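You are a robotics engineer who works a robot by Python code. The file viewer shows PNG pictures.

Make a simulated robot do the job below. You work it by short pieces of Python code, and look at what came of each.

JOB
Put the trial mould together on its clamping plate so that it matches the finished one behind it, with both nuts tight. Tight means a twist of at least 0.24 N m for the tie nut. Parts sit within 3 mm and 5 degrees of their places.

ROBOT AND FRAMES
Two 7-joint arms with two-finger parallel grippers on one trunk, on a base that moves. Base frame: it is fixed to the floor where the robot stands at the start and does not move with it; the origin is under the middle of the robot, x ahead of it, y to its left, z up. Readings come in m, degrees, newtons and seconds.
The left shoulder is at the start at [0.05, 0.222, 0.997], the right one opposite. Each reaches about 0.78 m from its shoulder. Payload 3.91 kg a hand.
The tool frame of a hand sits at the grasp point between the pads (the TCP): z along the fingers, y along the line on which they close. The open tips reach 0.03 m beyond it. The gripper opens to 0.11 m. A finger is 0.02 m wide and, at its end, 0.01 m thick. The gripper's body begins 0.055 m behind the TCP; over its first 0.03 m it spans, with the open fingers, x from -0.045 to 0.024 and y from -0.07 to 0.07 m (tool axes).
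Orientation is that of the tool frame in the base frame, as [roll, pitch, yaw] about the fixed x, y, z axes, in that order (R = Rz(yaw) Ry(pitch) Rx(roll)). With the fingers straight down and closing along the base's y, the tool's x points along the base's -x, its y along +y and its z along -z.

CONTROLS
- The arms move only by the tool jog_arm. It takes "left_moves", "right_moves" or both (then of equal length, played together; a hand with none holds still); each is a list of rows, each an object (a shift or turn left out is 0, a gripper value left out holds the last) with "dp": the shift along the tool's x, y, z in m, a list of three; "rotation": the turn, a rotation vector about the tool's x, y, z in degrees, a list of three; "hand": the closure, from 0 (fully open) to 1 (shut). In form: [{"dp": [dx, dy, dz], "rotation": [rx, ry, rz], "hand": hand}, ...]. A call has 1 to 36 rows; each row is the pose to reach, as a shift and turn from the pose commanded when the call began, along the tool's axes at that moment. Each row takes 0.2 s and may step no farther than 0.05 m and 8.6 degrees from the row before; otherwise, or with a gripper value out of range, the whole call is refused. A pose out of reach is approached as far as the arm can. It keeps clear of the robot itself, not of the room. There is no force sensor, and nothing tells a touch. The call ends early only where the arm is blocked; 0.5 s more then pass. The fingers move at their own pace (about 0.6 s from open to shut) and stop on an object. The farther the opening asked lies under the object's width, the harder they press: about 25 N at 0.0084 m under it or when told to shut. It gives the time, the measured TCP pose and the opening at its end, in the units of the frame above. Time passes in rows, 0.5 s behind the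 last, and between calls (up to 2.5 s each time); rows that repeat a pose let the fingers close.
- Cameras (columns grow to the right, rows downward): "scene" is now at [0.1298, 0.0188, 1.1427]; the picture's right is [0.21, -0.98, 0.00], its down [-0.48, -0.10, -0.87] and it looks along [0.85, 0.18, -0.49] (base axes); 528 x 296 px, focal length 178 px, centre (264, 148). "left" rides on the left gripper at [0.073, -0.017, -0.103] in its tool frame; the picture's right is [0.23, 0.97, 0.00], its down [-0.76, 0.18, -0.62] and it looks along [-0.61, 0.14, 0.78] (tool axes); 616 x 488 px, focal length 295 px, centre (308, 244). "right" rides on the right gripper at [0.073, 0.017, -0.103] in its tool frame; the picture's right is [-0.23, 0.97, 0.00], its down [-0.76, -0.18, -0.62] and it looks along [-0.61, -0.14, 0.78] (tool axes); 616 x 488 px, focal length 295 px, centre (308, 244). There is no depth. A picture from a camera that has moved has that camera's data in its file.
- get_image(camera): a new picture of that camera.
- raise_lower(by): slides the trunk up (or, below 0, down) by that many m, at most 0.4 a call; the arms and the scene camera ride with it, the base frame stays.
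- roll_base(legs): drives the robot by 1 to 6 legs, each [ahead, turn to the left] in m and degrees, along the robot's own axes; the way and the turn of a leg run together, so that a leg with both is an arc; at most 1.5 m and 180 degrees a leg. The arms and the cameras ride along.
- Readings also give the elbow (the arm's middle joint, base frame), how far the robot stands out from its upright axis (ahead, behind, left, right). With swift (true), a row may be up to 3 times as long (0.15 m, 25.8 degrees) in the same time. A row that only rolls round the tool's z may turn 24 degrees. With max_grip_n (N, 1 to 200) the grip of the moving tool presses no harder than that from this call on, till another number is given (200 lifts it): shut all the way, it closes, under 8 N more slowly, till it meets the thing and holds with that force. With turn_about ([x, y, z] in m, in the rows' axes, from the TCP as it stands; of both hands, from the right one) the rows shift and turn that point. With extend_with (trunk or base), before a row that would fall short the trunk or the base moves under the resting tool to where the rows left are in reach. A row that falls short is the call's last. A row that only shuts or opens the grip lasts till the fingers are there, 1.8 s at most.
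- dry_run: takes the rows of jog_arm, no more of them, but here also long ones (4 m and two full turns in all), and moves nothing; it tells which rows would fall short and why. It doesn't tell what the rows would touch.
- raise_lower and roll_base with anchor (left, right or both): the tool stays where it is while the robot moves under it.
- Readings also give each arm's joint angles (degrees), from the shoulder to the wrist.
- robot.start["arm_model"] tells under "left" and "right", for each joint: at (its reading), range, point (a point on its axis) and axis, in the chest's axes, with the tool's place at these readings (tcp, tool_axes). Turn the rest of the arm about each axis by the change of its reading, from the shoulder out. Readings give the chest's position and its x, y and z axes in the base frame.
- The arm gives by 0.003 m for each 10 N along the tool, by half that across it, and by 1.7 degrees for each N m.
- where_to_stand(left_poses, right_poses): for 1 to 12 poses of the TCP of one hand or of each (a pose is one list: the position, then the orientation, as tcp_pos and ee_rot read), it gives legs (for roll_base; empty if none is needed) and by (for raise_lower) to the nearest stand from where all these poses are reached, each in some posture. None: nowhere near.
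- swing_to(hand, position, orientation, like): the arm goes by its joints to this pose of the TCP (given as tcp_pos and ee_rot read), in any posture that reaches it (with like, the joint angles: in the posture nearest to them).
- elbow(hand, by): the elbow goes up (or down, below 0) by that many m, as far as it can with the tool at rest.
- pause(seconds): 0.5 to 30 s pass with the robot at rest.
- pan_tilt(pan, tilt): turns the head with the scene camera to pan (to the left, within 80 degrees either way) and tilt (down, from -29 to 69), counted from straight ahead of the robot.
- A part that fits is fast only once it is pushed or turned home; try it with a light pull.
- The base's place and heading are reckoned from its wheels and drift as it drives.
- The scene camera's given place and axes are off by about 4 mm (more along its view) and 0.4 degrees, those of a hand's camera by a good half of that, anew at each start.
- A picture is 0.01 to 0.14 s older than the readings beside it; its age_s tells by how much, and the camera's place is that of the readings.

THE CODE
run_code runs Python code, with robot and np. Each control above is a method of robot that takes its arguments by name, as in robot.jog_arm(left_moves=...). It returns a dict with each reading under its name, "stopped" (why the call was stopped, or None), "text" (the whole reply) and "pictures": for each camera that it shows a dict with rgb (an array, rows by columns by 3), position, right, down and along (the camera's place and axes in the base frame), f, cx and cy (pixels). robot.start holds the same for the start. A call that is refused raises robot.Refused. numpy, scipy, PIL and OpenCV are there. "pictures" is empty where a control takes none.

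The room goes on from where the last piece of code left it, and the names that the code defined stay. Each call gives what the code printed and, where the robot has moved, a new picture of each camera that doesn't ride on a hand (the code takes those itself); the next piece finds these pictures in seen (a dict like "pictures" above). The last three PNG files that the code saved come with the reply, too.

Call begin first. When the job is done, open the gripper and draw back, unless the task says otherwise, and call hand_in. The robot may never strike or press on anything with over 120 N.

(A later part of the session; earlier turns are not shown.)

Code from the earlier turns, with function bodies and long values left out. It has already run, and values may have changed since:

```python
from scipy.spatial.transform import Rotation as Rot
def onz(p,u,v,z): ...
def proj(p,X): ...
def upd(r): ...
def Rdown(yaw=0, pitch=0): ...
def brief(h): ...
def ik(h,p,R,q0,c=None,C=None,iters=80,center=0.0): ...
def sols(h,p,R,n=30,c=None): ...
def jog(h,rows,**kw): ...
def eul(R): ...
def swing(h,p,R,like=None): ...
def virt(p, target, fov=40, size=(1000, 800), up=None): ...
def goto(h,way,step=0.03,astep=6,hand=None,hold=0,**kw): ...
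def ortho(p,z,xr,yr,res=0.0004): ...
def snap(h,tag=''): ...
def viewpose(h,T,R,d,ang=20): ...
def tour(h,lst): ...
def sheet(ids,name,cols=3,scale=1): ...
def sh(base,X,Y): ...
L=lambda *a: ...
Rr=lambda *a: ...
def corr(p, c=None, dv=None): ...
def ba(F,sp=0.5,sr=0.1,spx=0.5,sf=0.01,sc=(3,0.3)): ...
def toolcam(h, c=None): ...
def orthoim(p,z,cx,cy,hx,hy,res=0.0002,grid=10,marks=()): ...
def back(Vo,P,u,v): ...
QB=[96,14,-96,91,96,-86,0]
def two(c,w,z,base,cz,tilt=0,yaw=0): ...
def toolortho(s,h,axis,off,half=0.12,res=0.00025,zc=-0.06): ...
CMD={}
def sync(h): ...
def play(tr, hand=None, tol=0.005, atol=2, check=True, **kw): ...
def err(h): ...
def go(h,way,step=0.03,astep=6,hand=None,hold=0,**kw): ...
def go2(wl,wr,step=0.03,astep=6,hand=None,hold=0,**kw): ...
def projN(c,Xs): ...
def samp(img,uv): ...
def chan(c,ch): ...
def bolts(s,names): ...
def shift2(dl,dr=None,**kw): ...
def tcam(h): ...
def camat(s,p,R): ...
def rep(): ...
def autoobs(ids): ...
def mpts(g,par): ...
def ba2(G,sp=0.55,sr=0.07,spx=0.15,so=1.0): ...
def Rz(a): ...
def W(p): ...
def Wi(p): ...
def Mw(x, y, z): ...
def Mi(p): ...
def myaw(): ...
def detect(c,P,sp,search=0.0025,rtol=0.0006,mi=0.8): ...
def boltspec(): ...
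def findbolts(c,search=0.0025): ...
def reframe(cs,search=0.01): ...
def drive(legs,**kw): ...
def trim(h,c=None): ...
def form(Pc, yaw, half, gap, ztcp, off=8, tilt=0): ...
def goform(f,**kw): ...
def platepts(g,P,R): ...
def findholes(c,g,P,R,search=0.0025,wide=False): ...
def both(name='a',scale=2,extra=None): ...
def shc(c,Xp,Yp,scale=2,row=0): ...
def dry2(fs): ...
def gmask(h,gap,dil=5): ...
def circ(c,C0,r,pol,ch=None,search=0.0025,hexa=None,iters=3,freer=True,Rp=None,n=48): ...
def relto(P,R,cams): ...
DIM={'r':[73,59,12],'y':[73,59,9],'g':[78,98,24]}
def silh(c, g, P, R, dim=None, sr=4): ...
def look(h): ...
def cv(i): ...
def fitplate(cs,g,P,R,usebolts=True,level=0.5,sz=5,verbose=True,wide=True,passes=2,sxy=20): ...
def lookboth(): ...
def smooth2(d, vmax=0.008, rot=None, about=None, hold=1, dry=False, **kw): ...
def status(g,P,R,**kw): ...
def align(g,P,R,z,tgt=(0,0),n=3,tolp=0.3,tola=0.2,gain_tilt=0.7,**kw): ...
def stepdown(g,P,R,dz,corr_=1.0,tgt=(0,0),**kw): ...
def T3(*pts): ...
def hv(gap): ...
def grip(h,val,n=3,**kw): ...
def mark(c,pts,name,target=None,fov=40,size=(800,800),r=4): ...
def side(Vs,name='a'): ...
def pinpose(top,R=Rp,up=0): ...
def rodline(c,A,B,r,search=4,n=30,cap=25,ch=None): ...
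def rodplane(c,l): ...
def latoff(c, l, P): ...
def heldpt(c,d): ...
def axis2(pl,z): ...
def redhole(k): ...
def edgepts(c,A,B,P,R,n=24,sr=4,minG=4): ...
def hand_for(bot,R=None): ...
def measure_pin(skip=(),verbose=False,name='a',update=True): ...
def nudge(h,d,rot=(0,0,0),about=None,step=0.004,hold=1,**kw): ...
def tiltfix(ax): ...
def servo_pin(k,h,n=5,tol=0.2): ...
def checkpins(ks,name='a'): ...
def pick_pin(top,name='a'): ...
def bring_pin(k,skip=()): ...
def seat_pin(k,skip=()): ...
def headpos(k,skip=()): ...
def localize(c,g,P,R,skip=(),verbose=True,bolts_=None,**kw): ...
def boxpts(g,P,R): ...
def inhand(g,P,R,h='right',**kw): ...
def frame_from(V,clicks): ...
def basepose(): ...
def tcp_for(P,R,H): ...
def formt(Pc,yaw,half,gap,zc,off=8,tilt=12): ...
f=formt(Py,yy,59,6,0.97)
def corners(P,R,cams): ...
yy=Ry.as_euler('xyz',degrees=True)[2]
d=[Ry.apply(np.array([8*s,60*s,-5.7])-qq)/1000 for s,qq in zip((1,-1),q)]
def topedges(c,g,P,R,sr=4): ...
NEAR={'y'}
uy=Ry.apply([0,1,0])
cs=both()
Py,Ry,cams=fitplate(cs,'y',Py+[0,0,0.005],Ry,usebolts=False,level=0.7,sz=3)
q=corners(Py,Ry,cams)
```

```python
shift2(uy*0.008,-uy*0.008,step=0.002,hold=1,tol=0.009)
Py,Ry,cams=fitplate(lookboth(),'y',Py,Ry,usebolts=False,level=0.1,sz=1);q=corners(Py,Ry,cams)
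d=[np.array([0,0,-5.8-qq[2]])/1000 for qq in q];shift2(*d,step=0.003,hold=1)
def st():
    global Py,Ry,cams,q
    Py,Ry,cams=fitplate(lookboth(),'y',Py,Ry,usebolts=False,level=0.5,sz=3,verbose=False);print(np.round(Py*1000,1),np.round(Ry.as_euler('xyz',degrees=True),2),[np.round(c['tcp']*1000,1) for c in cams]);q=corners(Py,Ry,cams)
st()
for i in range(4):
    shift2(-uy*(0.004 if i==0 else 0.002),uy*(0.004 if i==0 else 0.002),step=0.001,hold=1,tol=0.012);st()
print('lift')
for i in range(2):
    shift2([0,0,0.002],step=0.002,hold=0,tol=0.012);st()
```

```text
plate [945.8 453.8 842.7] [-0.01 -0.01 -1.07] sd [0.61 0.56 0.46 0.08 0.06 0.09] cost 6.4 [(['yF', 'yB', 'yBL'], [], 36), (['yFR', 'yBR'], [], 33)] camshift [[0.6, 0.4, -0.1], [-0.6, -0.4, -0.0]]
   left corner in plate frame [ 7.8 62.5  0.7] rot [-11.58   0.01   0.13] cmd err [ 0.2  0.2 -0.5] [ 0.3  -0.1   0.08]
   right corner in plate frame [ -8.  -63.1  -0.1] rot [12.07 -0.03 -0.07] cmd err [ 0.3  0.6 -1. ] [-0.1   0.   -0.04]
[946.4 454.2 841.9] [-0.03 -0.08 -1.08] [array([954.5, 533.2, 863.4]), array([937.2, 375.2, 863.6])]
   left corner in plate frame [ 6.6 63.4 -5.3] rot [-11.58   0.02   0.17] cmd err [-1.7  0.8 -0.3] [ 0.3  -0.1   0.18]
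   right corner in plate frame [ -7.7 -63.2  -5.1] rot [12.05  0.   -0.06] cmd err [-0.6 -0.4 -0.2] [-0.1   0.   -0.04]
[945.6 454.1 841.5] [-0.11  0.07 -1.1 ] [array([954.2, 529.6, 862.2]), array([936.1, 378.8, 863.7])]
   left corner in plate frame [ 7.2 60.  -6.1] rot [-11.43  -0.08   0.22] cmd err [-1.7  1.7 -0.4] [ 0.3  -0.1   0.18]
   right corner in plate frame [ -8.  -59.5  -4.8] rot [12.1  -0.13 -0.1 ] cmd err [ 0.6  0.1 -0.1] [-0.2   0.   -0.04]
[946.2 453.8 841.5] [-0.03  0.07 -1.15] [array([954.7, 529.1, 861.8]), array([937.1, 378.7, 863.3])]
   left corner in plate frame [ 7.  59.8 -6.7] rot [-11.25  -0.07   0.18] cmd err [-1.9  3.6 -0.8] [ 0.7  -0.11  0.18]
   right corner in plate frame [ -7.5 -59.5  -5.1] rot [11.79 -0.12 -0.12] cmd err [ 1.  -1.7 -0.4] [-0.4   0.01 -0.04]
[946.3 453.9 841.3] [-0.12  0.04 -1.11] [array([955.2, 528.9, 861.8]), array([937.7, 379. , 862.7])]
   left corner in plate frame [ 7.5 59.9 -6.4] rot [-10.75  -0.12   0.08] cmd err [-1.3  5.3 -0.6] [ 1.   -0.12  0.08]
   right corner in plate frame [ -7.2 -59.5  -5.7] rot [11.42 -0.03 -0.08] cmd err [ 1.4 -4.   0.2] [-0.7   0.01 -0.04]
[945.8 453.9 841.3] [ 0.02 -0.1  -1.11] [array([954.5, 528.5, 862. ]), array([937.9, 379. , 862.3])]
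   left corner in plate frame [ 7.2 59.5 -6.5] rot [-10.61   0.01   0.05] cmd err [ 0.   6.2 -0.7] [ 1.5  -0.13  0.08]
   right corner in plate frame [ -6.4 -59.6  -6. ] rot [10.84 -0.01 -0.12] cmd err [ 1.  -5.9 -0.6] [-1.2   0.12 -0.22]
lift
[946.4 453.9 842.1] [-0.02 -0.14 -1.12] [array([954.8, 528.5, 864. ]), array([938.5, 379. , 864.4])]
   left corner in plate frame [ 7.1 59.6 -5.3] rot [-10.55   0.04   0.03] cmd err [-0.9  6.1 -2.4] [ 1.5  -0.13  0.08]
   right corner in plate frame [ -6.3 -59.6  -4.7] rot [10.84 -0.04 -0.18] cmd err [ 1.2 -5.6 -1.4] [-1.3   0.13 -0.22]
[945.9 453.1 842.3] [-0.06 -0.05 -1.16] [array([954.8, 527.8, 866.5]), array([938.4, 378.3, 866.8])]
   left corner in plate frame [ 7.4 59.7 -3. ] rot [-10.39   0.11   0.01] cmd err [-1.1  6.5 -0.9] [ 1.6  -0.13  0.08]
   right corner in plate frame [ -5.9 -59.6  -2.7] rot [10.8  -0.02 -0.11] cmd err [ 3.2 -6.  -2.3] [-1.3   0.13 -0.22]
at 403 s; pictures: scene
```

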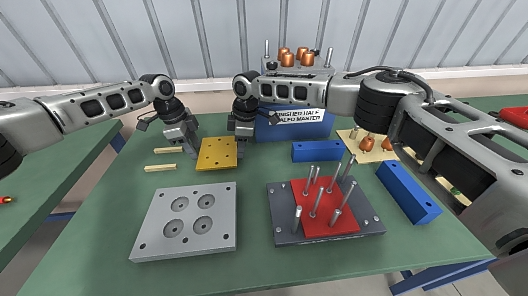

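```python
shift2(uy*0.011,-uy*0.011,step=0.002,hold=1,tol=0.012)
shift2([0,0,0.02],step=0.01)
for h in CMD: trim(h)
goform(formt(Py,yy,59,6,0.86,tilt=0),step=0.01,astep=4,hold=1)
for h in CMD: trim(h)
goform(formt(Py,yy,59,4,0.8352,tilt=0),step=0.008,hold=1);st()
d=[Ry.apply(np.array([8*s,59.6*s,-7])-qq)/1000 for s,qq in zip((1,-1),q)];shift2(*d,step=0.002,hold=1);st()
for i in range(2):
    shift2(-uy*0.002,uy*0.002,step=0.001,hold=1,tol=0.012);st()
print('lift')
for i in range(2):
    shift2([0,0,0.002],step=0.002,hold=0,tol=0.012);st()
```

```text
[945.6 454.1 841.7] [-0.07 -0.15 -1.16] [array([956.7, 524.2, 863.4]), array([936.2, 379.8, 864.8])]
   left corner in plate frame [ 9.7 60.1 -7.7] rot [-0.29  0.2   0.13] cmd err [ 1.2 -0.7 -0.4] [-0.2   0.1   0.16]
   right corner in plate frame [ -8.  -64.6  -6.5] rot [-0.15  0.4   0.02] cmd err [-0.8  0.4  0.3] [-0.19  0.3  -0.04]
[946.1 453.8 842.1] [-0.07 -0.   -1.17] [array([955.1, 524.8, 864.6]), array([936.7, 384.7, 864.7])]
   left corner in plate frame [ 7.6 61.  -6.9] rot [-0.28  0.04  0.3 ] cmd err [ 0.2 -0.8 -1.6] [-0.3   0.01  0.26]
   right corner in plate frame [ -8.1 -59.4  -7.1] rot [-0.19  0.27  0.04] cmd err [-0.3  0.7 -0. ] [-0.19  0.3  -0.04]
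[945.9 453.9 842. ] [-0.05  0.02 -1.16] [array([953.9, 523.6, 864.8]), array([936.4, 384.8, 864.5])]
   left corner in plate frame [ 6.7 59.8 -6.6] rot [-0.01 -0.04  0.25] cmd err [-1.3 -0.6 -0.7] [-0.1   0.    0.26]
   right corner in plate frame [ -8.2 -59.4  -7.1] rot [-0.26  0.22 -0.05] cmd err [-0.6 -1.  -0. ] [-0.29  0.31 -0.05]
[946.3 454.3 842.1] [-0.1  -0.01 -1.11] [array([954.5, 523.6, 865. ]), array([937. , 385.3, 864.8])]
   left corner in plate frame [ 6.8 59.7 -6.6] rot [0.49 0.05 0.01] cmd err [ 0.3  2.3 -0.7] [0.4  0.09 0.06]
   right corner in plate frame [ -8.1 -59.5  -7.1] rot [-0.68  0.28 -0.06] cmd err [-0.6 -2.9  0.4] [-0.79  0.32 -0.05]
lift
[946.6 454.4 842. ] [-0.07  0.43 -1.2 ] [array([954.9, 523.6, 865.1]), array([937.2, 385.5, 865.3])]
   left corner in plate frame [ 6.9 59.6 -6.4] rot [ 0.49 -0.38 -0.05] cmd err [-0.3  1.8 -1.2] [ 0.4  -0.01  0.06]
   right corner in plate frame [ -8.  -59.5  -6.5] rot [-0.67 -0.28  0.02] cmd err [ 1.3 -2.8 -0.5] [-0.69  0.31 -0.05]
[945.8 454.7 843.4] [ 0.22  1.09 -1.11] [array([954. , 523.9, 867.2]), array([936.7, 385.8, 866.9])]
   left corner in plate frame [ 6.9 59.6 -5.9] rot [ 0.31 -1.02 -0.06] cmd err [ 0.8  1.8 -2.6] [ 0.5  -0.01  0.16]
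   right corner in plate frame [ -7.9 -59.5  -6.1] rot [-1.04 -0.68  0.02] cmd err [-0.  -2.7 -0.3] [-0.69  0.31 -0.05]
at 413 s; pictures: scene
```

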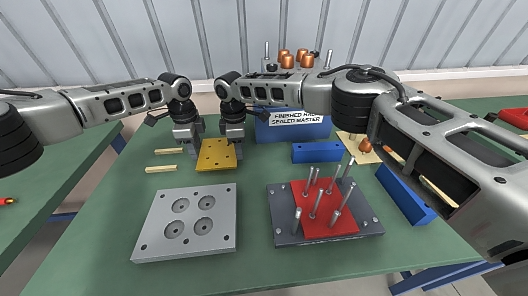

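```python
shift2([0,0,-0.005],step=0.002,hold=1,tol=0.012);st()
shift2(-uy*0.003,uy*0.003,step=0.001,hold=1,tol=0.012);st()
print('lift')
shift2([0,0,0.006],step=0.002,hold=1,tol=0.012);st()
upd(robot.pause(seconds=3));st()
for i in range(3):
    print('ease');shift2(uy*0.001,-uy*0.001,step=0.001,hold=3,tol=0.012);st()
    if Py[2]<0.8435: break
```

```text
[946.4 454.8 842.3] [-0.14 -0.09 -1.22] [array([954.6, 523.9, 865. ]), array([937.1, 385.8, 865.6])]
   left corner in plate frame [ 6.8 59.6 -6.7] rot [ 0.73 -0.04 -0.09] cmd err [0.8 1.5 0.2] [ 0.6  -0.21 -0.05]
   right corner in plate frame [ -7.9 -59.5  -6.4] rot [-0.54  0.24  0.05] cmd err [-0.2 -1.8  1.9] [-0.7   0.21 -0.05]
[946.6 455.1 842. ] [-0.16  0.05 -1.31] [array([955.1, 524. , 864.7]), array([937.5, 386.3, 864.7])]
   left corner in plate frame [ 6.8 59.7 -6.8] rot [1.2  0.09 0.04] cmd err [1.3 4.2 0.2] [ 1.1   0.08 -0.04]
   right corner in plate frame [ -7.7 -59.4  -7.1] rot [-0.83  0.24  0.02] cmd err [ 0.1 -5.5  2.1] [-1.09  0.32 -0.15]
lift
[946.1 456.7 844.9] [ 0.04 -0.17 -1.24] [array([954.8, 521.4, 868.8]), array([937.2, 387.9, 867.4])]
   left corner in plate frame [ 7.3 55.5 -5.8] rot [1.07 0.35 0.26] cmd err [ 1.5  5.3 -1.5] [ 1.1  -0.02  0.06]
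   right corner in plate frame [ -7.5 -59.5  -7.1] rot [-1.2   0.46  0.19] cmd err [ 0.3 -5.6 -2.2] [-1.09  0.32 -0.05]
[946.4 454.3 845. ] [-0.05  0.05 -1.14] [array([954.6, 523.3, 867.9]), array([937.6, 385.6, 867.6])]
   left corner in plate frame [ 6.8 59.7 -6.7] rot [ 1.06 -0.06  0.01] cmd err [ 1.5  5.7 -2.5] [ 1.1  -0.02  0.06]
   right corner in plate frame [ -7.7 -59.4  -7.2] rot [-1.14  0.24  0.08] cmd err [ 0.3 -5.8 -2.2] [-1.    0.22  0.15]
ease
[947.1 454.  845.9] [ 0.07  0.15 -1.16] [array([955.4, 523. , 868.9]), array([938.1, 385.2, 868.3])]
   left corner in plate frame [ 6.8 59.6 -6.7] rot [ 0.84 -0.   -0.03] cmd err [ 2.3  4.  -1.9] [1.1  0.08 0.06]
   right corner in plate frame [ -7.7 -59.4  -7.2] rot [-1.04  0.16  0.03] cmd err [ 1.3 -5.3 -0.6] [-1.1   0.22 -0.05]
ease
[947.2 454.  845.7] [-0.3   0.12 -1.22] [array([955.5, 523.1, 868.3]), array([938.2, 385.3, 868.5])]
   left corner in plate frame [ 6.8 59.7 -6.8] rot [ 1.15  0.03 -0.  ] cmd err [ 0.2  3.1 -2.4] [0.8  0.08 0.06]
   right corner in plate frame [ -7.7 -59.3  -7.2] rot [-0.59  0.19  0.05] cmd err [ 1.  -4.2 -0.1] [-1.1   0.22 -0.05]
ease
[946.5 454.  845.9] [-0.16  0.06 -1.31] [array([954.9, 523.1, 868.6]), array([937.4, 385.2, 868.6])]
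   left corner in plate frame [ 6.8 59.7 -6.7] rot [ 0.9   0.04 -0.01] cmd err [ 0.4  1.2 -1. ] [ 0.7   0.09 -0.04]
   right corner in plate frame [ -7.7 -59.4  -7.1] rot [-0.68  0.22  0.12] cmd err [-1.6 -3.2 -0. ] [-0.8   0.22 -0.25]
at 423 s; pictures: scene
```

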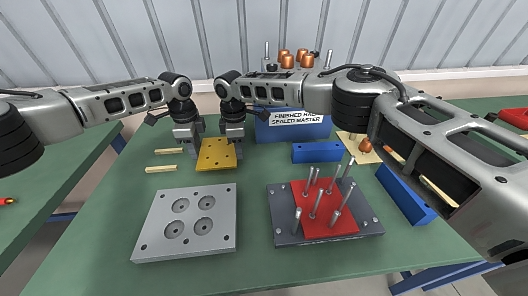

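```python
shift2(-uy*0.002,uy*0.002,step=0.001,hold=0,tol=0.012)
shift2([0,0,-0.0055],step=0.002,hold=1,tol=0.012)
shift2(uy*0.007,-uy*0.007,step=0.002,hold=1,tol=0.012);st()
for i in range(2):
    d=[Ry.apply(np.array([5*s,60.6*s,-6.5])-qq)/1000 for s,qq in zip((1,-1),q)]
    rots=[-(Ry.inv()*c['R']*Rdown(-90*s).inv()).as_rotvec(degrees=True)*[0,1,1] for s,c in zip((1,-1),cams)]
    go2(*[[(CMD[h][0]+dd,Rot.from_rotvec(np.radians(rr if np.abs(rr).max()>0.25 else 0*rr))*CMD[h][1])] for h,dd,rr in zip(('left','right'),d,rots)],step=0.002,hold=1);st()
    if max(abs(abs(qq[0])-5) for qq in q)<0.6 and max(abs(qq[2]+6.5) for qq in q)<0.7: break
for h,c in zip(('left','right'),cams): trim(h,c)
d=[-uy*s*(abs(qq[1])-59.55+5.0)/1000 for s,qq in zip((1,-1),q)]
shift2(*d,step=0.001,hold=1,tol=0.012);st()
shift2([0,0,0.008],step=0.002,hold=1,tol=0.012);st()
```

```text
[946.5 453.9 842.3] [-0.21  0.   -1.22] [array([954.8, 523.9, 865. ]), array([936.7, 384.1, 864.7])]
   left corner in plate frame [ 6.9 60.3 -6.6] rot [ 0.25  0.01 -0.  ] cmd err [ 0.  -1.6 -0.1] [ 0.    0.   -0.04]
   right corner in plate frame [ -8.5 -60.   -7.4] rot [0.19 0.2  0.39] cmd err [-0.8  1.6  1.2] [-0.1   0.2   0.26]
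[945.7 452.6 842. ] [-0.03 -0.04 -1.14] [array([952.3, 523.4, 864.3]), array([938.9, 381.2, 864.3])]
   left corner in plate frame [ 5.2 60.8 -7.1] rot [-0.04  0.11  0.06] cmd err [ 1.2 -2.7 -0.9] [0.   0.   0.06]
   right corner in plate frame [ -5.4 -61.6  -7.2] rot [-0.09  0.27 -0.18] cmd err [-1.1  0.9  0.2] [-0.09  0.4   0.14]
[947.8 453.7 843.2] [ 0.05 -0.08 -1.2 ] [array([954.4, 522.8, 866.3]), array([941.4, 384.7, 866.1])]
   left corner in plate frame [ 5.1 59.5 -6.5] rot [0.58 0.13 0.06] cmd err [0.1 6.6 0.5] [ 0.87  0.02 -0.02]
   right corner in plate frame [ -5.1 -59.6  -6.6] rot [-0.86  0.3  -0.09] cmd err [-0.5 -3.5  1.2] [-0.68 -0.02  0.02]
[947.2 455.7 845.8] [ 1.03  3.52 -1.71] [array([954.2, 523.9, 870.8]), array([941.1, 386.5, 870.5])]
   left corner in plate frame [ 5.3 58.7 -5.3] rot [-0.26 -3.51  0.62] cmd err [-0.3  6.8 -1.2] [ 0.97 -0.09 -0.12]
   right corner in plate frame [ -3.9 -59.9  -4.1] rot [-1.9  -3.3   0.63] cmd err [ 1.5 -3.1 -1.4] [-0.78  0.08  0.11]
at 430 s; pictures: scene
```

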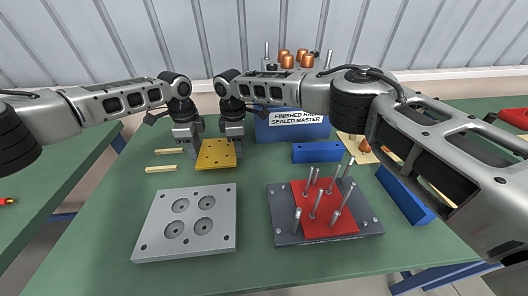

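```python
shift2([0,0,-0.007],step=0.002,hold=1,tol=0.012)
shift2(uy*0.010,-uy*0.010,step=0.002,hold=1,tol=0.012)
Py,Ry,cams=fitplate(lookboth(),'y',Py*[1,1,0]+[0,0,0.842],Rz(yy),usebolts=False,level=0.1,sz=1)
shift2([0,0.005,0.06],[0,-0.005,0.06],step=0.02)
def RB(s,yaw,phi): return Rz(yaw)*Rot.from_euler('x',-s*phi,degrees=True)*Rdown(0,0)
def formB(Pc,yaw,half,gap,zc,phi=23,op=0.03,off=0):
    out=[]
    for s in(1,-1):
        R=RB(s,yaw,phi);e=np.array([Pc[0],Pc[1],zc])+Rz(yaw).apply([s*off/1000,s*(half+gap)/1000,0])
        out.append((e-R.apply([0,s*op/2,0.0295]),R))
    return out
yy=Ry.as_euler('xyz',degrees=True)[2]
for nm,f in(('pick',formB(Py,yy,59,-3,0.838)),('lift',formB(Py,yy,59,-3,0.965)),('over',formB(Mw(0,0,0),yy,59,-3,0.965)),('seat',formB(Mw(0,0,0),yy,59,-3,0.855))):
    for h,(p,R) in zip(('left','right'),f):
        qq,e,el,m=ik(h,p,R,QB,center=0.3);print(nm,h,p,np.round(qq),round(e,4),el,round(m))
```

```text
plate [946.8 455.  841.9] [ 0.01 -0.05 -1.2 ] sd [0.54 0.51 0.46 0.09 0.08 0.09] cost 4.5 [(['yBL'], [], 27), (['yFR', 'yBR'], [], 29)] camshift [[-0.3, -0.0, 0.1], [0.3, 0.0, -0.0]]
pick left [0.9479 0.5087 0.871 ] [ 75.  25. -74.  61.  94. -80.  29.] 0.0 [0.6939 0.7175 1.0458] 35
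pick right [0.9457 0.4013 0.871 ] [ 75.  11. -75.  59.  87. -75.  47.] 0.0 [0.7364 0.1266 1.0424] 34
lift left [0.9479 0.5087 0.998 ] [ 91.  26. -78.  62. 104. -88.  33.] 0.0 [0.7011 0.7208 1.1207] 27
lift right [0.9457 0.4013 0.998 ] [ 90.  11. -77.  59.  98. -83.  51.] 0.0 [0.745  0.1249 1.1197] 32
over left [0.7216 0.252  0.998 ] [ 95.   5. -84. 101.  95. -72.  94.] 0.0 [0.7262 0.6136 1.1446] 28
over right [0.7194 0.1446 0.998 ] [ 85.  81. -71. 129. 112. -83.  53.] 0.0 [ 0.5244 -0.1358  1.1146] 15
seat left [0.7216 0.252  0.888 ] [ 77.   5. -87. 101.  77. -71.  92.] 0.0 [0.7203 0.6146 1.048 ] 28
seat right [0.7194 0.1446 0.888 ] [ 61.  81. -71. 129.  96. -68.  48.] 0.0 [ 0.5181 -0.1364  1.0893] 15
at 433 s; pictures: scene
```

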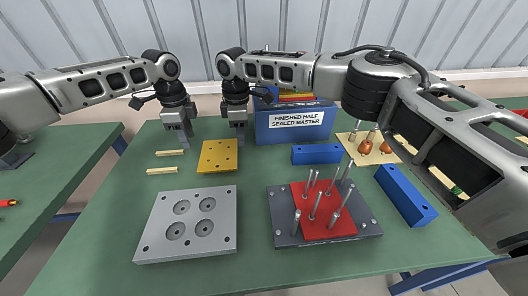

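```python
for h in CMD: trim(h)
f=formB(Py-[0.05,0,0],yy,59,25,0.90)
dry2([f,formB(Py,yy,59,6,0.88),formB(Py,yy,59,-4,0.838),formB(Py,yy,59,-4,0.965),formB(Mw(0,0,0),yy,59,-4,0.965),formB(Mw(0,0,0),yy,59,-4,0.855)])
shift2([-0.05,0.01,0.01],[-0.05,-0.01,0.01])
goform(f,hand=hv(0.03),hold=1)
for h in CMD: trim(h)
goform(formB(Py,yy,59,8,0.875),step=0.015,hold=1)
cs=both();Py,Ry,cams=fitplate(cs,'y',Py,Ry,usebolts=False,level=0.01,sz=0.3)
for h in CMD: brief(h);print(err(h))
```

```text
every row is in reach
plate [946.4 454.7 841.9] [ 0.   -0.   -1.17] sd [0.53 0.51 0.26 0.01 0.01 0.05] cost 33.6 [(['yF', 'yFL', 'yBL', 'yFR', 'yBR'], [], 96), (['yF', 'yFL', 'yBL', 'yFR', 'yBR'], [], 96)] camshift [[-0.3, -0.1, 0.1], [0.3, 0.1, 0.1]]
left t 439.4 [0.9481, 0.52, 0.9067] [-156.9, 0.0, 178.7] gap 0.0297 q [85.4, 27.9, -90.6, 62.2, 108.2, -74.5, 27.1] el [0.6957, 0.7268, 1.1083]
(array([-0. ,  0.3, -1.3]), array([-0.1,  0. , -0.1]))
right t 439.4 [0.9433, 0.3885, 0.9072] [157.3, -0.1, 178.6] gap 0.0297 q [87.3, 14.5, -94.3, 62.1, 105.3, -67.0, 47.5] el [0.7416, 0.1073, 1.1146]
(array([-2.1, -1.8, -0.8]), array([-0.3 ,  0.11, -0.2 ]))
at 439 s; pictures: scene, a.png
```

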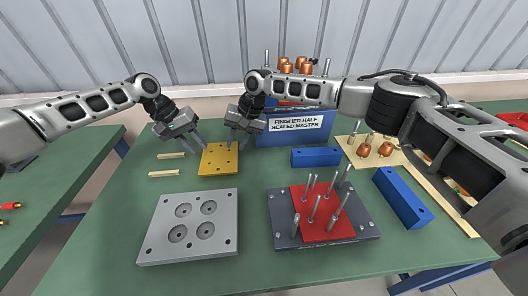

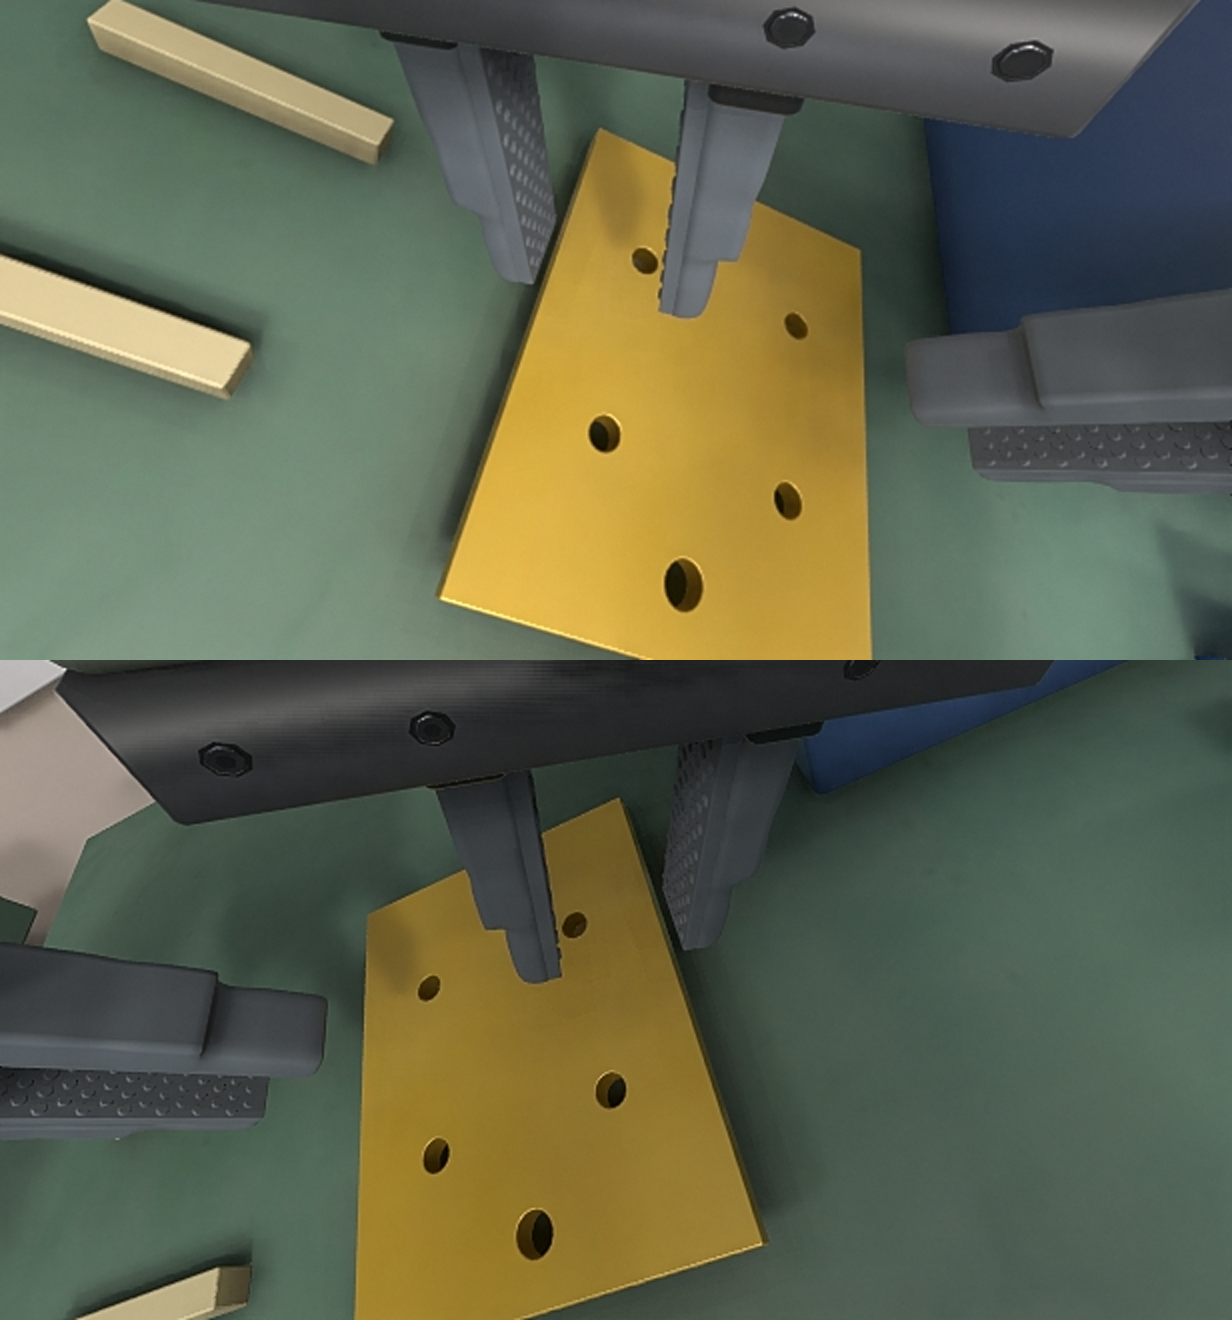

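```python
def padedges(P,R,cams,pr=True):
    out=[]
    for c,s in zip(cams,(1,-1)):
        h=c['hand'];qq=R.inv().apply(c['tcp']+c['R'].apply([0,s*c['gap']/2,0.0295])-P)*1000;out.append(qq)
        if pr: print('  ',h,'pad edge',np.round(qq,1),'rot',np.round((R.inv()*c['R']*RB(s,0,PHI).inv()).as_rotvec(degrees=True),2),'gap',c['gap'],'cmd err',*err(h))
    return out
PHI=23
def st(usebolts=False,level=1.0):
    global Py,Ry,cams,q
    Py,Ry,cams=fitplate(lookboth(),'y',Py,Ry,usebolts=usebolts,level=level,sz=3,verbose=False);print(np.round(Py*1000,1),np.round(Ry.as_euler('xyz',degrees=True),2));q=padedges(Py,Ry,cams)
for h,c in zip(('left','right'),cams): trim(h,c)
goform(formB(Py,yy,59,4,0.837),step=0.008,hold=1);st()
d=[Ry.apply(np.array([0,60*s,-5.5])-qq)/1000 for s,qq in zip((1,-1),q)];shift2(*d,step=0.002,hold=1);st()
for h,c in zip(('left','right'),cams): trim(h,c)
for i in range(3):
    shift2(-uy*0.003,uy*0.003,step=0.001,hold=1,tol=0.014);st()
print('lift')
shift2([0,0,0.007],step=0.002,hold=1,tol=0.014);st()
upd(robot.pause(seconds=3));st()
sheet([c['id'] for c in cams],'a',1,2)
```

```text
[946.3 454.  841.6] [ 0.01 -0.12 -1.17]
   left pad edge [ 0.2 62.8 -3.7] rot [-0.07  0.05  0.25] gap 0.0297 cmd err [ 0.3 -1.5  1.1] [-0.1 -0.1  0.3]
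   right pad edge [  2.3 -61.3  -3.7] rot [-0.23  0.02 -0.2 ] gap 0.0297 cmd err [2.2 2.4 0.4] [-0.3   0.01 -0.2 ]
[946.4 454.8 842. ] [-0.01  0.02 -1.23]
   left pad edge [-0.2 59.8 -5.7] rot [-0.1   0.08  0.32] gap 0.0297 cmd err [ 0.2 -0.3  2.1] [-0.1 -0.1  0.3]
   right pad edge [ -0.5 -59.8  -5. ] rot [-0.25 -0.05  0.36] gap 0.0297 cmd err [1.2 3.5 2.6] [-0.3  -0.09  0.3 ]
[947.8 453.8 842.1] [ 0.   -0.06 -0.96]
   left pad edge [ 0.2 59.5 -6.1] rot [0.34 0.13 0.13] gap 0.0301 cmd err [ 0.5  0.4 -1.1] [ 0.51 -0.11  0.1 ]
   right pad edge [ -0.4 -59.6  -5.4] rot [-0.36 -0.1  -0.12] gap 0.0307 cmd err [ 1.7 -3.5 -0.1] [-0.14 -0.07 -0.24]
[947.6 454.  842.4] [-0.08 -0.06 -0.89]
   left pad edge [ 0.2 59.6 -6.1] rot [0.64 0.02 0.26] gap 0.0311 cmd err [ 0.5  3.  -1. ] [ 0.71 -0.11  0.3 ]
   right pad edge [ -0.4 -59.5  -5.5] rot [-0.77 -0.14 -0.25] gap 0.0313 cmd err [ 1.7 -5.3  0. ] [-0.55 -0.26 -0.34]
[947.8 454.5 842.5] [ 0.04 -0.03 -0.86]
   left pad edge [ 0.2 59.7 -6.2] rot [1.05 0.05 0.23] gap 0.0321 cmd err [ 1.1  6.5 -0.8] [ 1.21 -0.12  0.4 ]
   right pad edge [ -0.4 -59.4  -5.5] rot [-1.36 -0.08 -0.37] gap 0.0322 cmd err [ 0.6 -7.4 -0.1] [-1.04 -0.05 -0.44]
lift
[946.5 454.8 845.7] [-0.04  0.02 -0.37]
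   left pad edge [ 0.2 59.4 -6.1] rot [ 1.29  0.11 -0.1 ] gap 0.0319 cmd err [-0.1  6.3 -4. ] [1.31 0.08 0.4 ]
   right pad edge [ -0.4 -59.6  -5.5] rot [-1.37 -0.07 -0.6 ] gap 0.0327 cmd err [ 3.6 -6.9 -3.3] [-1.14  0.05 -0.34]
[946.6 454.9 845.7] [-0.2   0.03 -0.33]
   left pad edge [ 0.2 59.3 -6.1] rot [ 1.45  0.09 -0.14] gap 0.0319 cmd err [-0.1  6.3 -4.3] [ 1.31 -0.02  0.4 ]
   right pad edge [ -0.4 -59.5  -5.5] rot [-1.21 -0.08 -0.62] gap 0.0324 cmd err [ 3.7 -6.9 -3.3] [-1.14  0.05 -0.34]
at 450 s; pictures: scene, a.png
```

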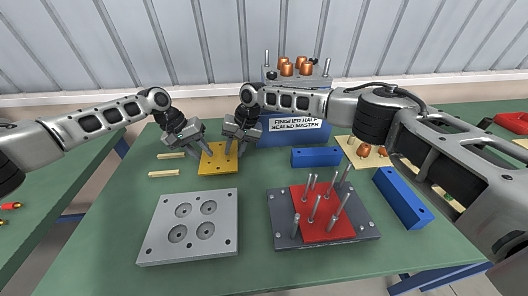

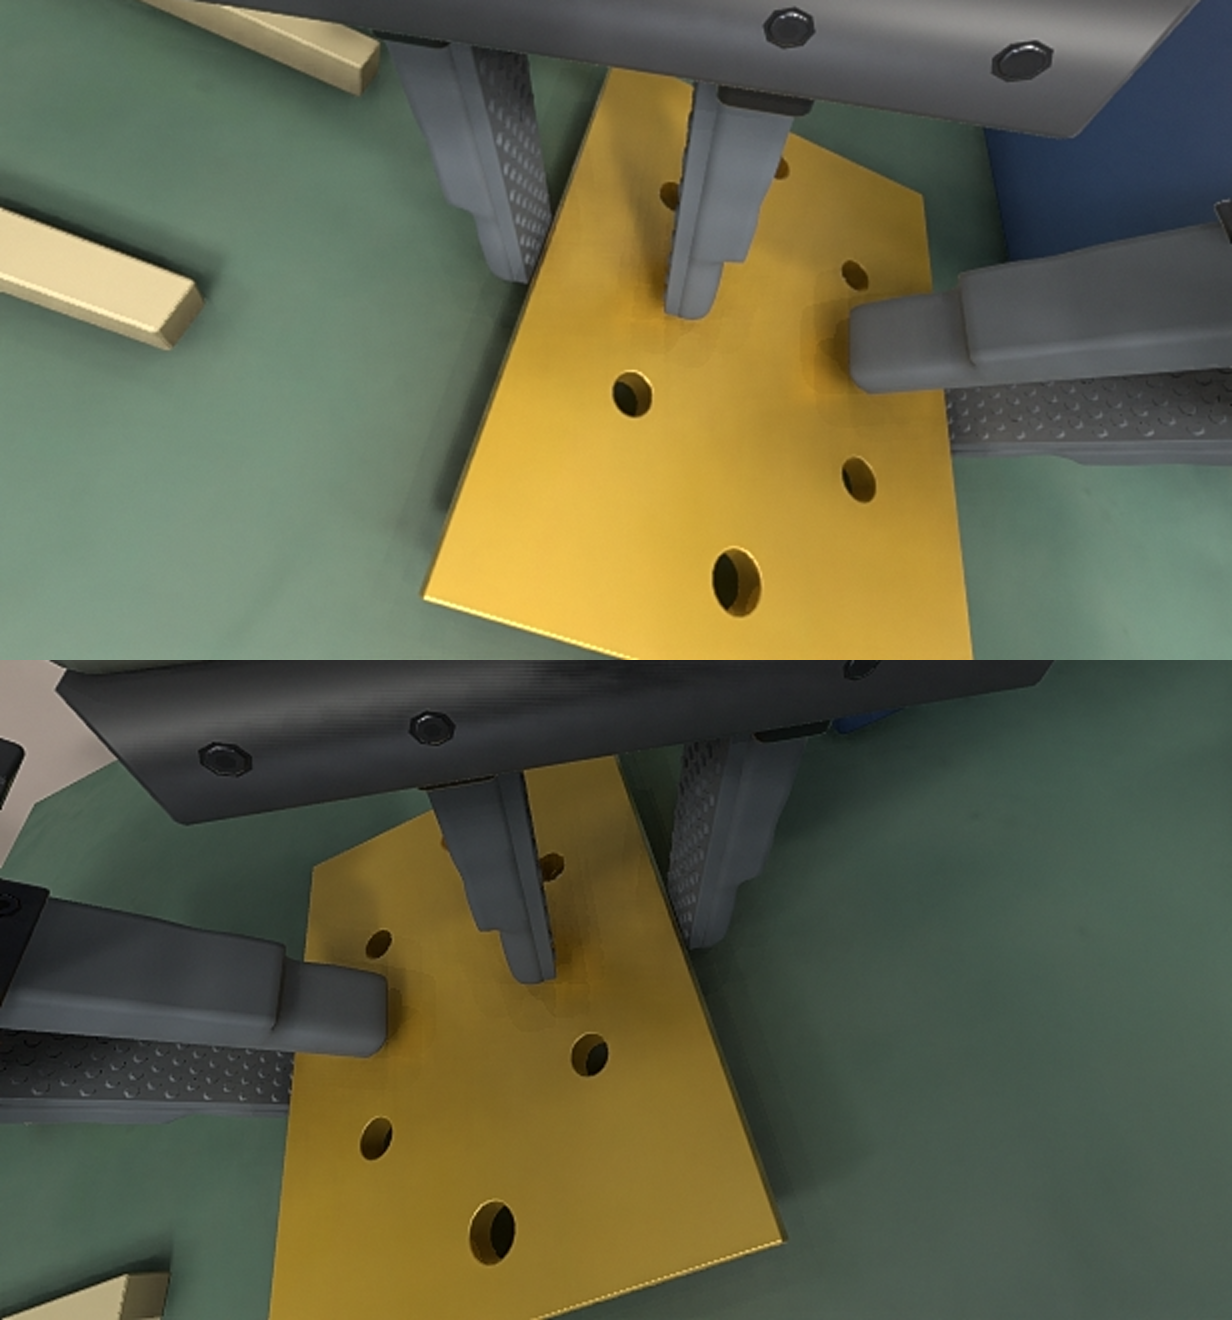

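```python
for i in range(2):
    shift2(uy*0.002,-uy*0.002,step=0.001,hold=5,tol=0.014);st()
shift2(-uy*0.004,uy*0.004,step=0.001,hold=1,tol=0.014);st()
```

```text
[947.1 454.1 846. ] [-0.15  0.14 -0.72]
   left pad edge [ 0.2 59.4 -6. ] rot [1.07 0.04 0.04] gap 0.0314 cmd err [-0.5  4.4 -3.8] [ 0.91 -0.01  0.3 ]
   right pad edge [ -0.3 -59.6  -5.6] rot [-1.   -0.17 -0.3 ] gap 0.0321 cmd err [ 1.8 -7.1 -2.8] [-0.84 -0.15 -0.14]
[946.4 454.5 846.8] [-0.02  0.23 -0.98]
   left pad edge [ 0.2 59.6 -6. ] rot [ 0.74 -0.03  0.17] gap 0.0311 cmd err [-0.3  2.8 -3.4] [0.71 0.09 0.3 ]
   right pad edge [ -0.4 -59.6  -5.2] rot [-0.87 -0.3  -0.08] gap 0.0314 cmd err [ 0.7 -4.6 -1.7] [-0.44 -0.06 -0.24]
[948.2 454.  846.9] [ 0.39  0.37 -0.7 ]
   left pad edge [ 0.2 59.6 -6.1] rot [ 0.76 -0.23  0.11] gap 0.0321 cmd err [ 0.9  6.6 -2.3] [1.21 0.08 0.2 ]
   right pad edge [ -0.4 -59.5  -5.3] rot [-1.69 -0.39 -0.41] gap 0.0322 cmd err [ 0.1 -7.6 -2.8] [-0.94 -0.05 -0.34]
at 454 s; pictures: scene
```

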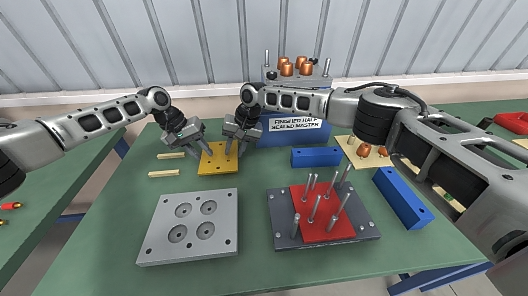

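```python
shift2(-uy*0.003,uy*0.003,step=0.001,hold=1,tol=0.02);st()
kw=dict(tol=0.02,atol=4)
for dz in(0.03,0.095):
    smooth2([0,0,dz],**kw);Py=Py+[0,0,dz];st()
d=Mw(0,0,0)-Py;d[2]=0
smooth2(d,vmax=0.012,dry=True)
for i in range(3):
    smooth2(d/3,vmax=0.012,**kw);Py=Py+d/3;st(usebolts=i>0)
    if min(-qq[2] for qq in q)<3.5: print('slip!');break
print(Mi(Py));sheet([c['id'] for c in cams],'a',1,2)
for h in CMD: brief(h)
```

```text
[947.8 453.7 846.9] [ 0.09  0.26 -0.6 ]
   left pad edge [ 0.2 59.3 -6.1] rot [ 1.51 -0.28  0.04] gap 0.0326 cmd err [ 0.9  8.8 -4.3] [ 1.71 -0.02  0.5 ]
   right pad edge [ -0.3 -59.4  -5.5] rot [-1.84 -0.46 -0.64] gap 0.0331 cmd err [  1.3 -10.9  -3.6] [-1.64 -0.14 -0.44]
[948.5 454.5 876.1] [ 0.21  0.38 -0.84]
   left pad edge [ 0.2 59.3 -6. ] rot [ 1.48 -0.27  0.22] gap 0.0329 cmd err [ 1.3  7.6 -3.4] [ 1.81 -0.02  0.4 ]
   right pad edge [ -0.2 -59.3  -5.6] rot [-2.14 -0.53 -0.41] gap 0.0333 cmd err [ 1.8 -9.1 -4. ] [-1.74 -0.13 -0.54]
[947.6 454.6 971.1] [ 0.03  0.57 -0.62]
   left pad edge [ 0.2 59.3 -6. ] rot [ 1.64 -0.5   0.17] gap 0.033 cmd err [-0.7  8.4 -3.3] [ 1.81 -0.02  0.5 ]
   right pad edge [ -0.4 -59.4  -5.4] rot [-1.94 -0.65 -0.67] gap 0.0335 cmd err [  1.2 -10.1  -2.7] [-1.74 -0.03 -0.44]
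every row is in reach
[871.2 369.  970.8] [-0.15  0.74 -1.2 ]
   left pad edge [ 0.1 59.3 -6. ] rot [ 2.02 -0.62  0.52] gap 0.0336 cmd err [-0.1  7.1 -3.7] [ 2.01 -0.03  0.2 ]
   right pad edge [ -0.2 -59.2  -5.8] rot [-1.91 -0.89 -0.19] gap 0.0341 cmd err [ 1.3 -9.3 -5.3] [-1.74 -0.03 -0.54]
[794.8 282.7 970.5] [-0.29  0.67 -1.49]
   left pad edge [ 0.2 59.3 -5.9] rot [ 2.48 -0.57  0.57] gap 0.0339 cmd err [ 0.3  7.1 -3.4] [ 2.31  0.16 -0.1 ]
   right pad edge [ -0.2 -59.3  -5.7] rot [-1.82 -0.86 -0.02] gap 0.0344 cmd err [  0.7 -10.3  -2.7] [-1.75 -0.23 -0.74]
[718.7 198.9 970.8] [-1.01  0.66 -1.5 ]
   left pad edge [ 0.2 59.  -6.1] rot [ 3.52 -0.63  0.57] gap 0.0342 cmd err [-0.1  7.5 -4.5] [ 2.51 -0.04 -0.  ]
   right pad edge [ -0.1 -59.2  -5.7] rot [-1.23 -0.89  0.01] gap 0.0349 cmd err [-0.3 -8.  -2. ] [-1.95 -0.23 -0.64]
[ -1.8747   0.5758 971.0359]
left t 471.4 [0.7201, 0.2517, 0.9972] [-159.4, -0.1, 179.1] gap 0.0342 q [101.7, 3.6, -91.5, 100.3, 100.3, -66.7, 93.3] el [0.7239, 0.6083, 1.1819]
right t 471.4 [0.7171, 0.1459, 1.0004] [159.2, 0.3, 178.5] gap 0.0349 q [97.9, 81.0, -86.5, 130.6, 110.3, -80.7, 53.9] el [0.525, -0.1362, 1.1366]
at 471 s; pictures: scene, a.png
```

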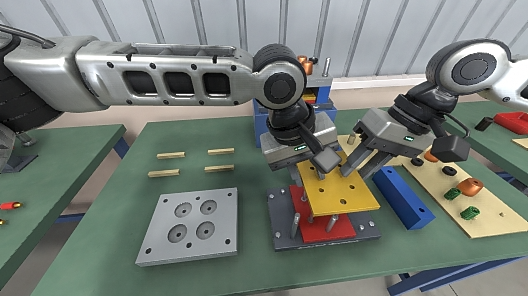

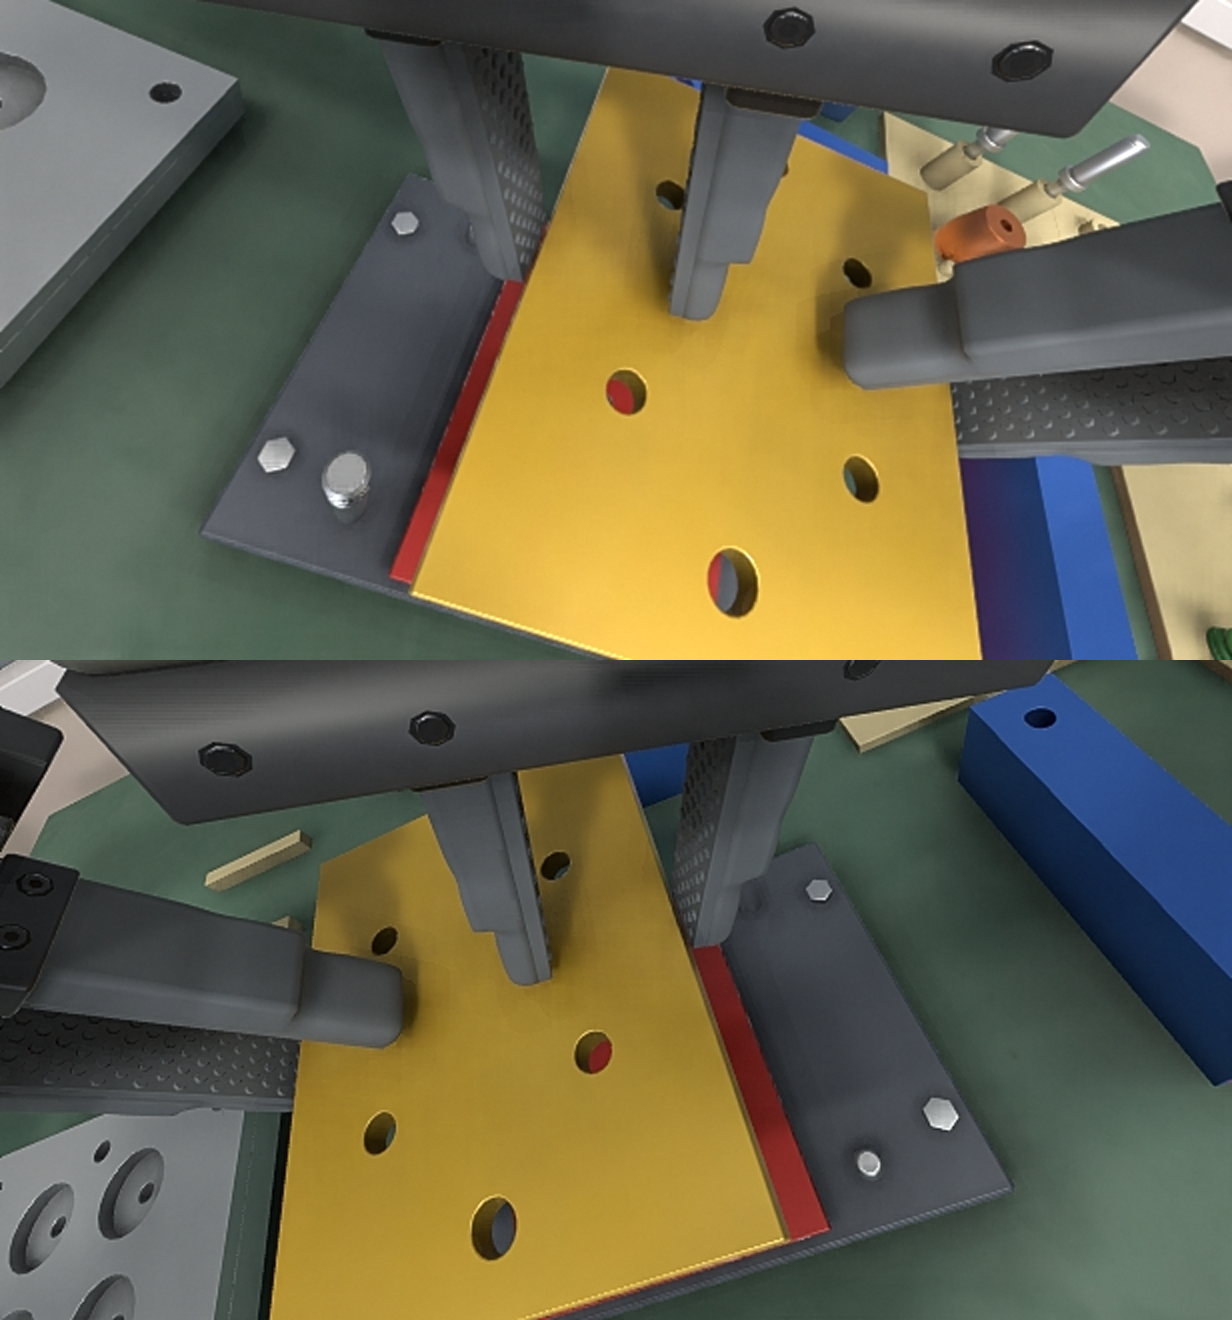

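```python
uy=Rz(myaw()).apply([0,1,0])
shift2(uy*0.002,-uy*0.002,step=0.001,hold=1,tol=0.02)
def fit2(g,P,R):
    P,R,cams=fitplate(lookboth(),g,P,R,usebolts=True,level=2,sz=3,verbose=False);q=padedges(P,R,cams,False)
    m=Mi(P);e=(Rz(myaw()).inv()*R).as_rotvec(degrees=True)
    print('at',np.round(m,2),'rot',np.round(e,2),'pads',*[np.round(x,1) for x in q],'gaps',[c['gap'] for c in cams],'errz',err('left')[0][2],err('right')[0][2])
    return P,R,m,e,cams
def align2(g,P,R,z,tgt,n=6,tolp=0.4,tolyaw=0.3,toltilt=0.45):
    P,R,m,e,cams=fit2(g,P,R)
    for i in range(n):
        if np.abs(m[:2]-tgt).max()<tolp and abs(e[2])<tolyaw and abs(m[2]-z)<1.2 and np.abs(e[:2]).max()<toltilt: break
        d=Mw(*tgt,z)-P;rot=-e*(np.abs(e)>[toltilt*0.7,toltilt*0.7,tolyaw*0.7])*0.8
        if np.linalg.norm(d)<0.002: d=d*[0.7,0.7,0.5]
        smooth2(d,rot=rot,about=P,vmax=0.005,tol=0.025,atol=5)
        P,R,m,e,cams=fit2(g,P+d,Rot.from_rotvec(np.radians(rot))*R)
    return P,R,cams
TG=np.array([-0.15,0.3])
Py,Ry,cams=align2('y',Py,Ry,963,TG)
sheet([c['id'] for c in cams],'a',1,2)
```

```text
PROBLEM None {'left': (array([-0. ,  6.8, -4.7]), array([ 2.31, -0.04, -0.  ])), 'right': (array([-0.7, -7.2, -1.9]), array([-1.55, -0.24, -0.44]))}
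Traceback (most recent call last):
  File "code94", line 3, in <module>
    shift2(uy*0.002,-uy*0.002,step=0.001,hold=1,tol=0.02)
    ~~~~~~^^^^^^^^^^^^^^^^^^^^^^^^^^^^^^^^^^^^^^^^^^^^^^^
  File "code26", line 4, in shift2
    return go2([(CMD['left'][0]+np.array(dl),CMD['left'][1])],[(CMD['right'][0]+np.array(dr),CMD['right'][1])],**kw)
  File "code24", line 35, in go2
    return play(tr,hand,**kw)
  File "code24", line 17, in play
    print('PROBLEM',r['stopped'],{h:err(h) for h in tr});raise RuntimeError('off target')
                                                         ^^^^^^^^^^^^^^^^^^^^^^^^^^^^^^^^
RuntimeError: off target
at 472 s; pictures: scene
```

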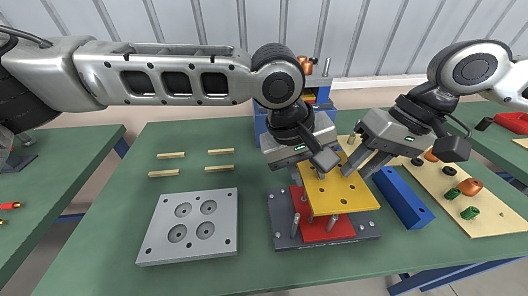

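```python
def fit2(g,P,R):
    P,R,cams=fitplate(lookboth(),g,P,R,usebolts=True,level=2,sz=3,verbose=False);q=padedges(P,R,cams,False)
    m=Mi(P);e=(Rz(myaw()).inv()*R).as_rotvec(degrees=True)
    print('at',np.round(m,2),'rot',np.round(e,2),'pads',*[np.round(x,1) for x in q],'gaps',[c['gap'] for c in cams],'errz',err('left')[0][2],err('right')[0][2])
    return P,R,m,e,cams
def align2(g,P,R,z,tgt,n=6,tolp=0.4,tolyaw=0.3,toltilt=0.45):
    P,R,m,e,cams=fit2(g,P,R)
    for i in range(n):
        if np.abs(m[:2]-tgt).max()<tolp and abs(e[2])<tolyaw and abs(m[2]-z)<1.2 and np.abs(e[:2]).max()<toltilt: break
        d=Mw(*tgt,z)-P;rot=-e*(np.abs(e)>[toltilt*0.7,toltilt*0.7,tolyaw*0.7])*0.8
        if np.linalg.norm(d)<0.002: d=d*[0.7,0.7,0.5]
        smooth2(d,rot=rot,about=P,vmax=0.005,tol=0.025,atol=5)
        P,R,m,e,cams=fit2(g,P+d,Rot.from_rotvec(np.radians(rot))*R)
    return P,R,cams
TG=np.array([-0.15,0.3])
Py,Ry,cams=align2('y',Py,Ry,963,TG)
sheet([c['id'] for c in cams],'a',1,2)
```

```text
at [ -2.17   0.3  971.37] rot [-0.35  0.62 -0.17] pads [ 0.2 59.2 -5.9] [ -0.1 -59.3  -5.7] gaps [0.0335, 0.0341] errz -4.7 -1.9
at [  0.64  -0.97 962.65] rot [-0.37  0.27 -0.5 ] pads [ 0.2 59.3 -5.8] [  0.4 -59.2  -6. ] gaps [0.0334, 0.034] errz -3.4 -2.5
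at [ -0.36   0.16 962.93] rot [-0.18  0.17  0.07] pads [ 0.2 59.2 -5.9] [ -0.2 -59.3  -5.7] gaps [0.0334, 0.034] errz -3.9 -2.6
at 474 s; pictures: scene, a.png
```

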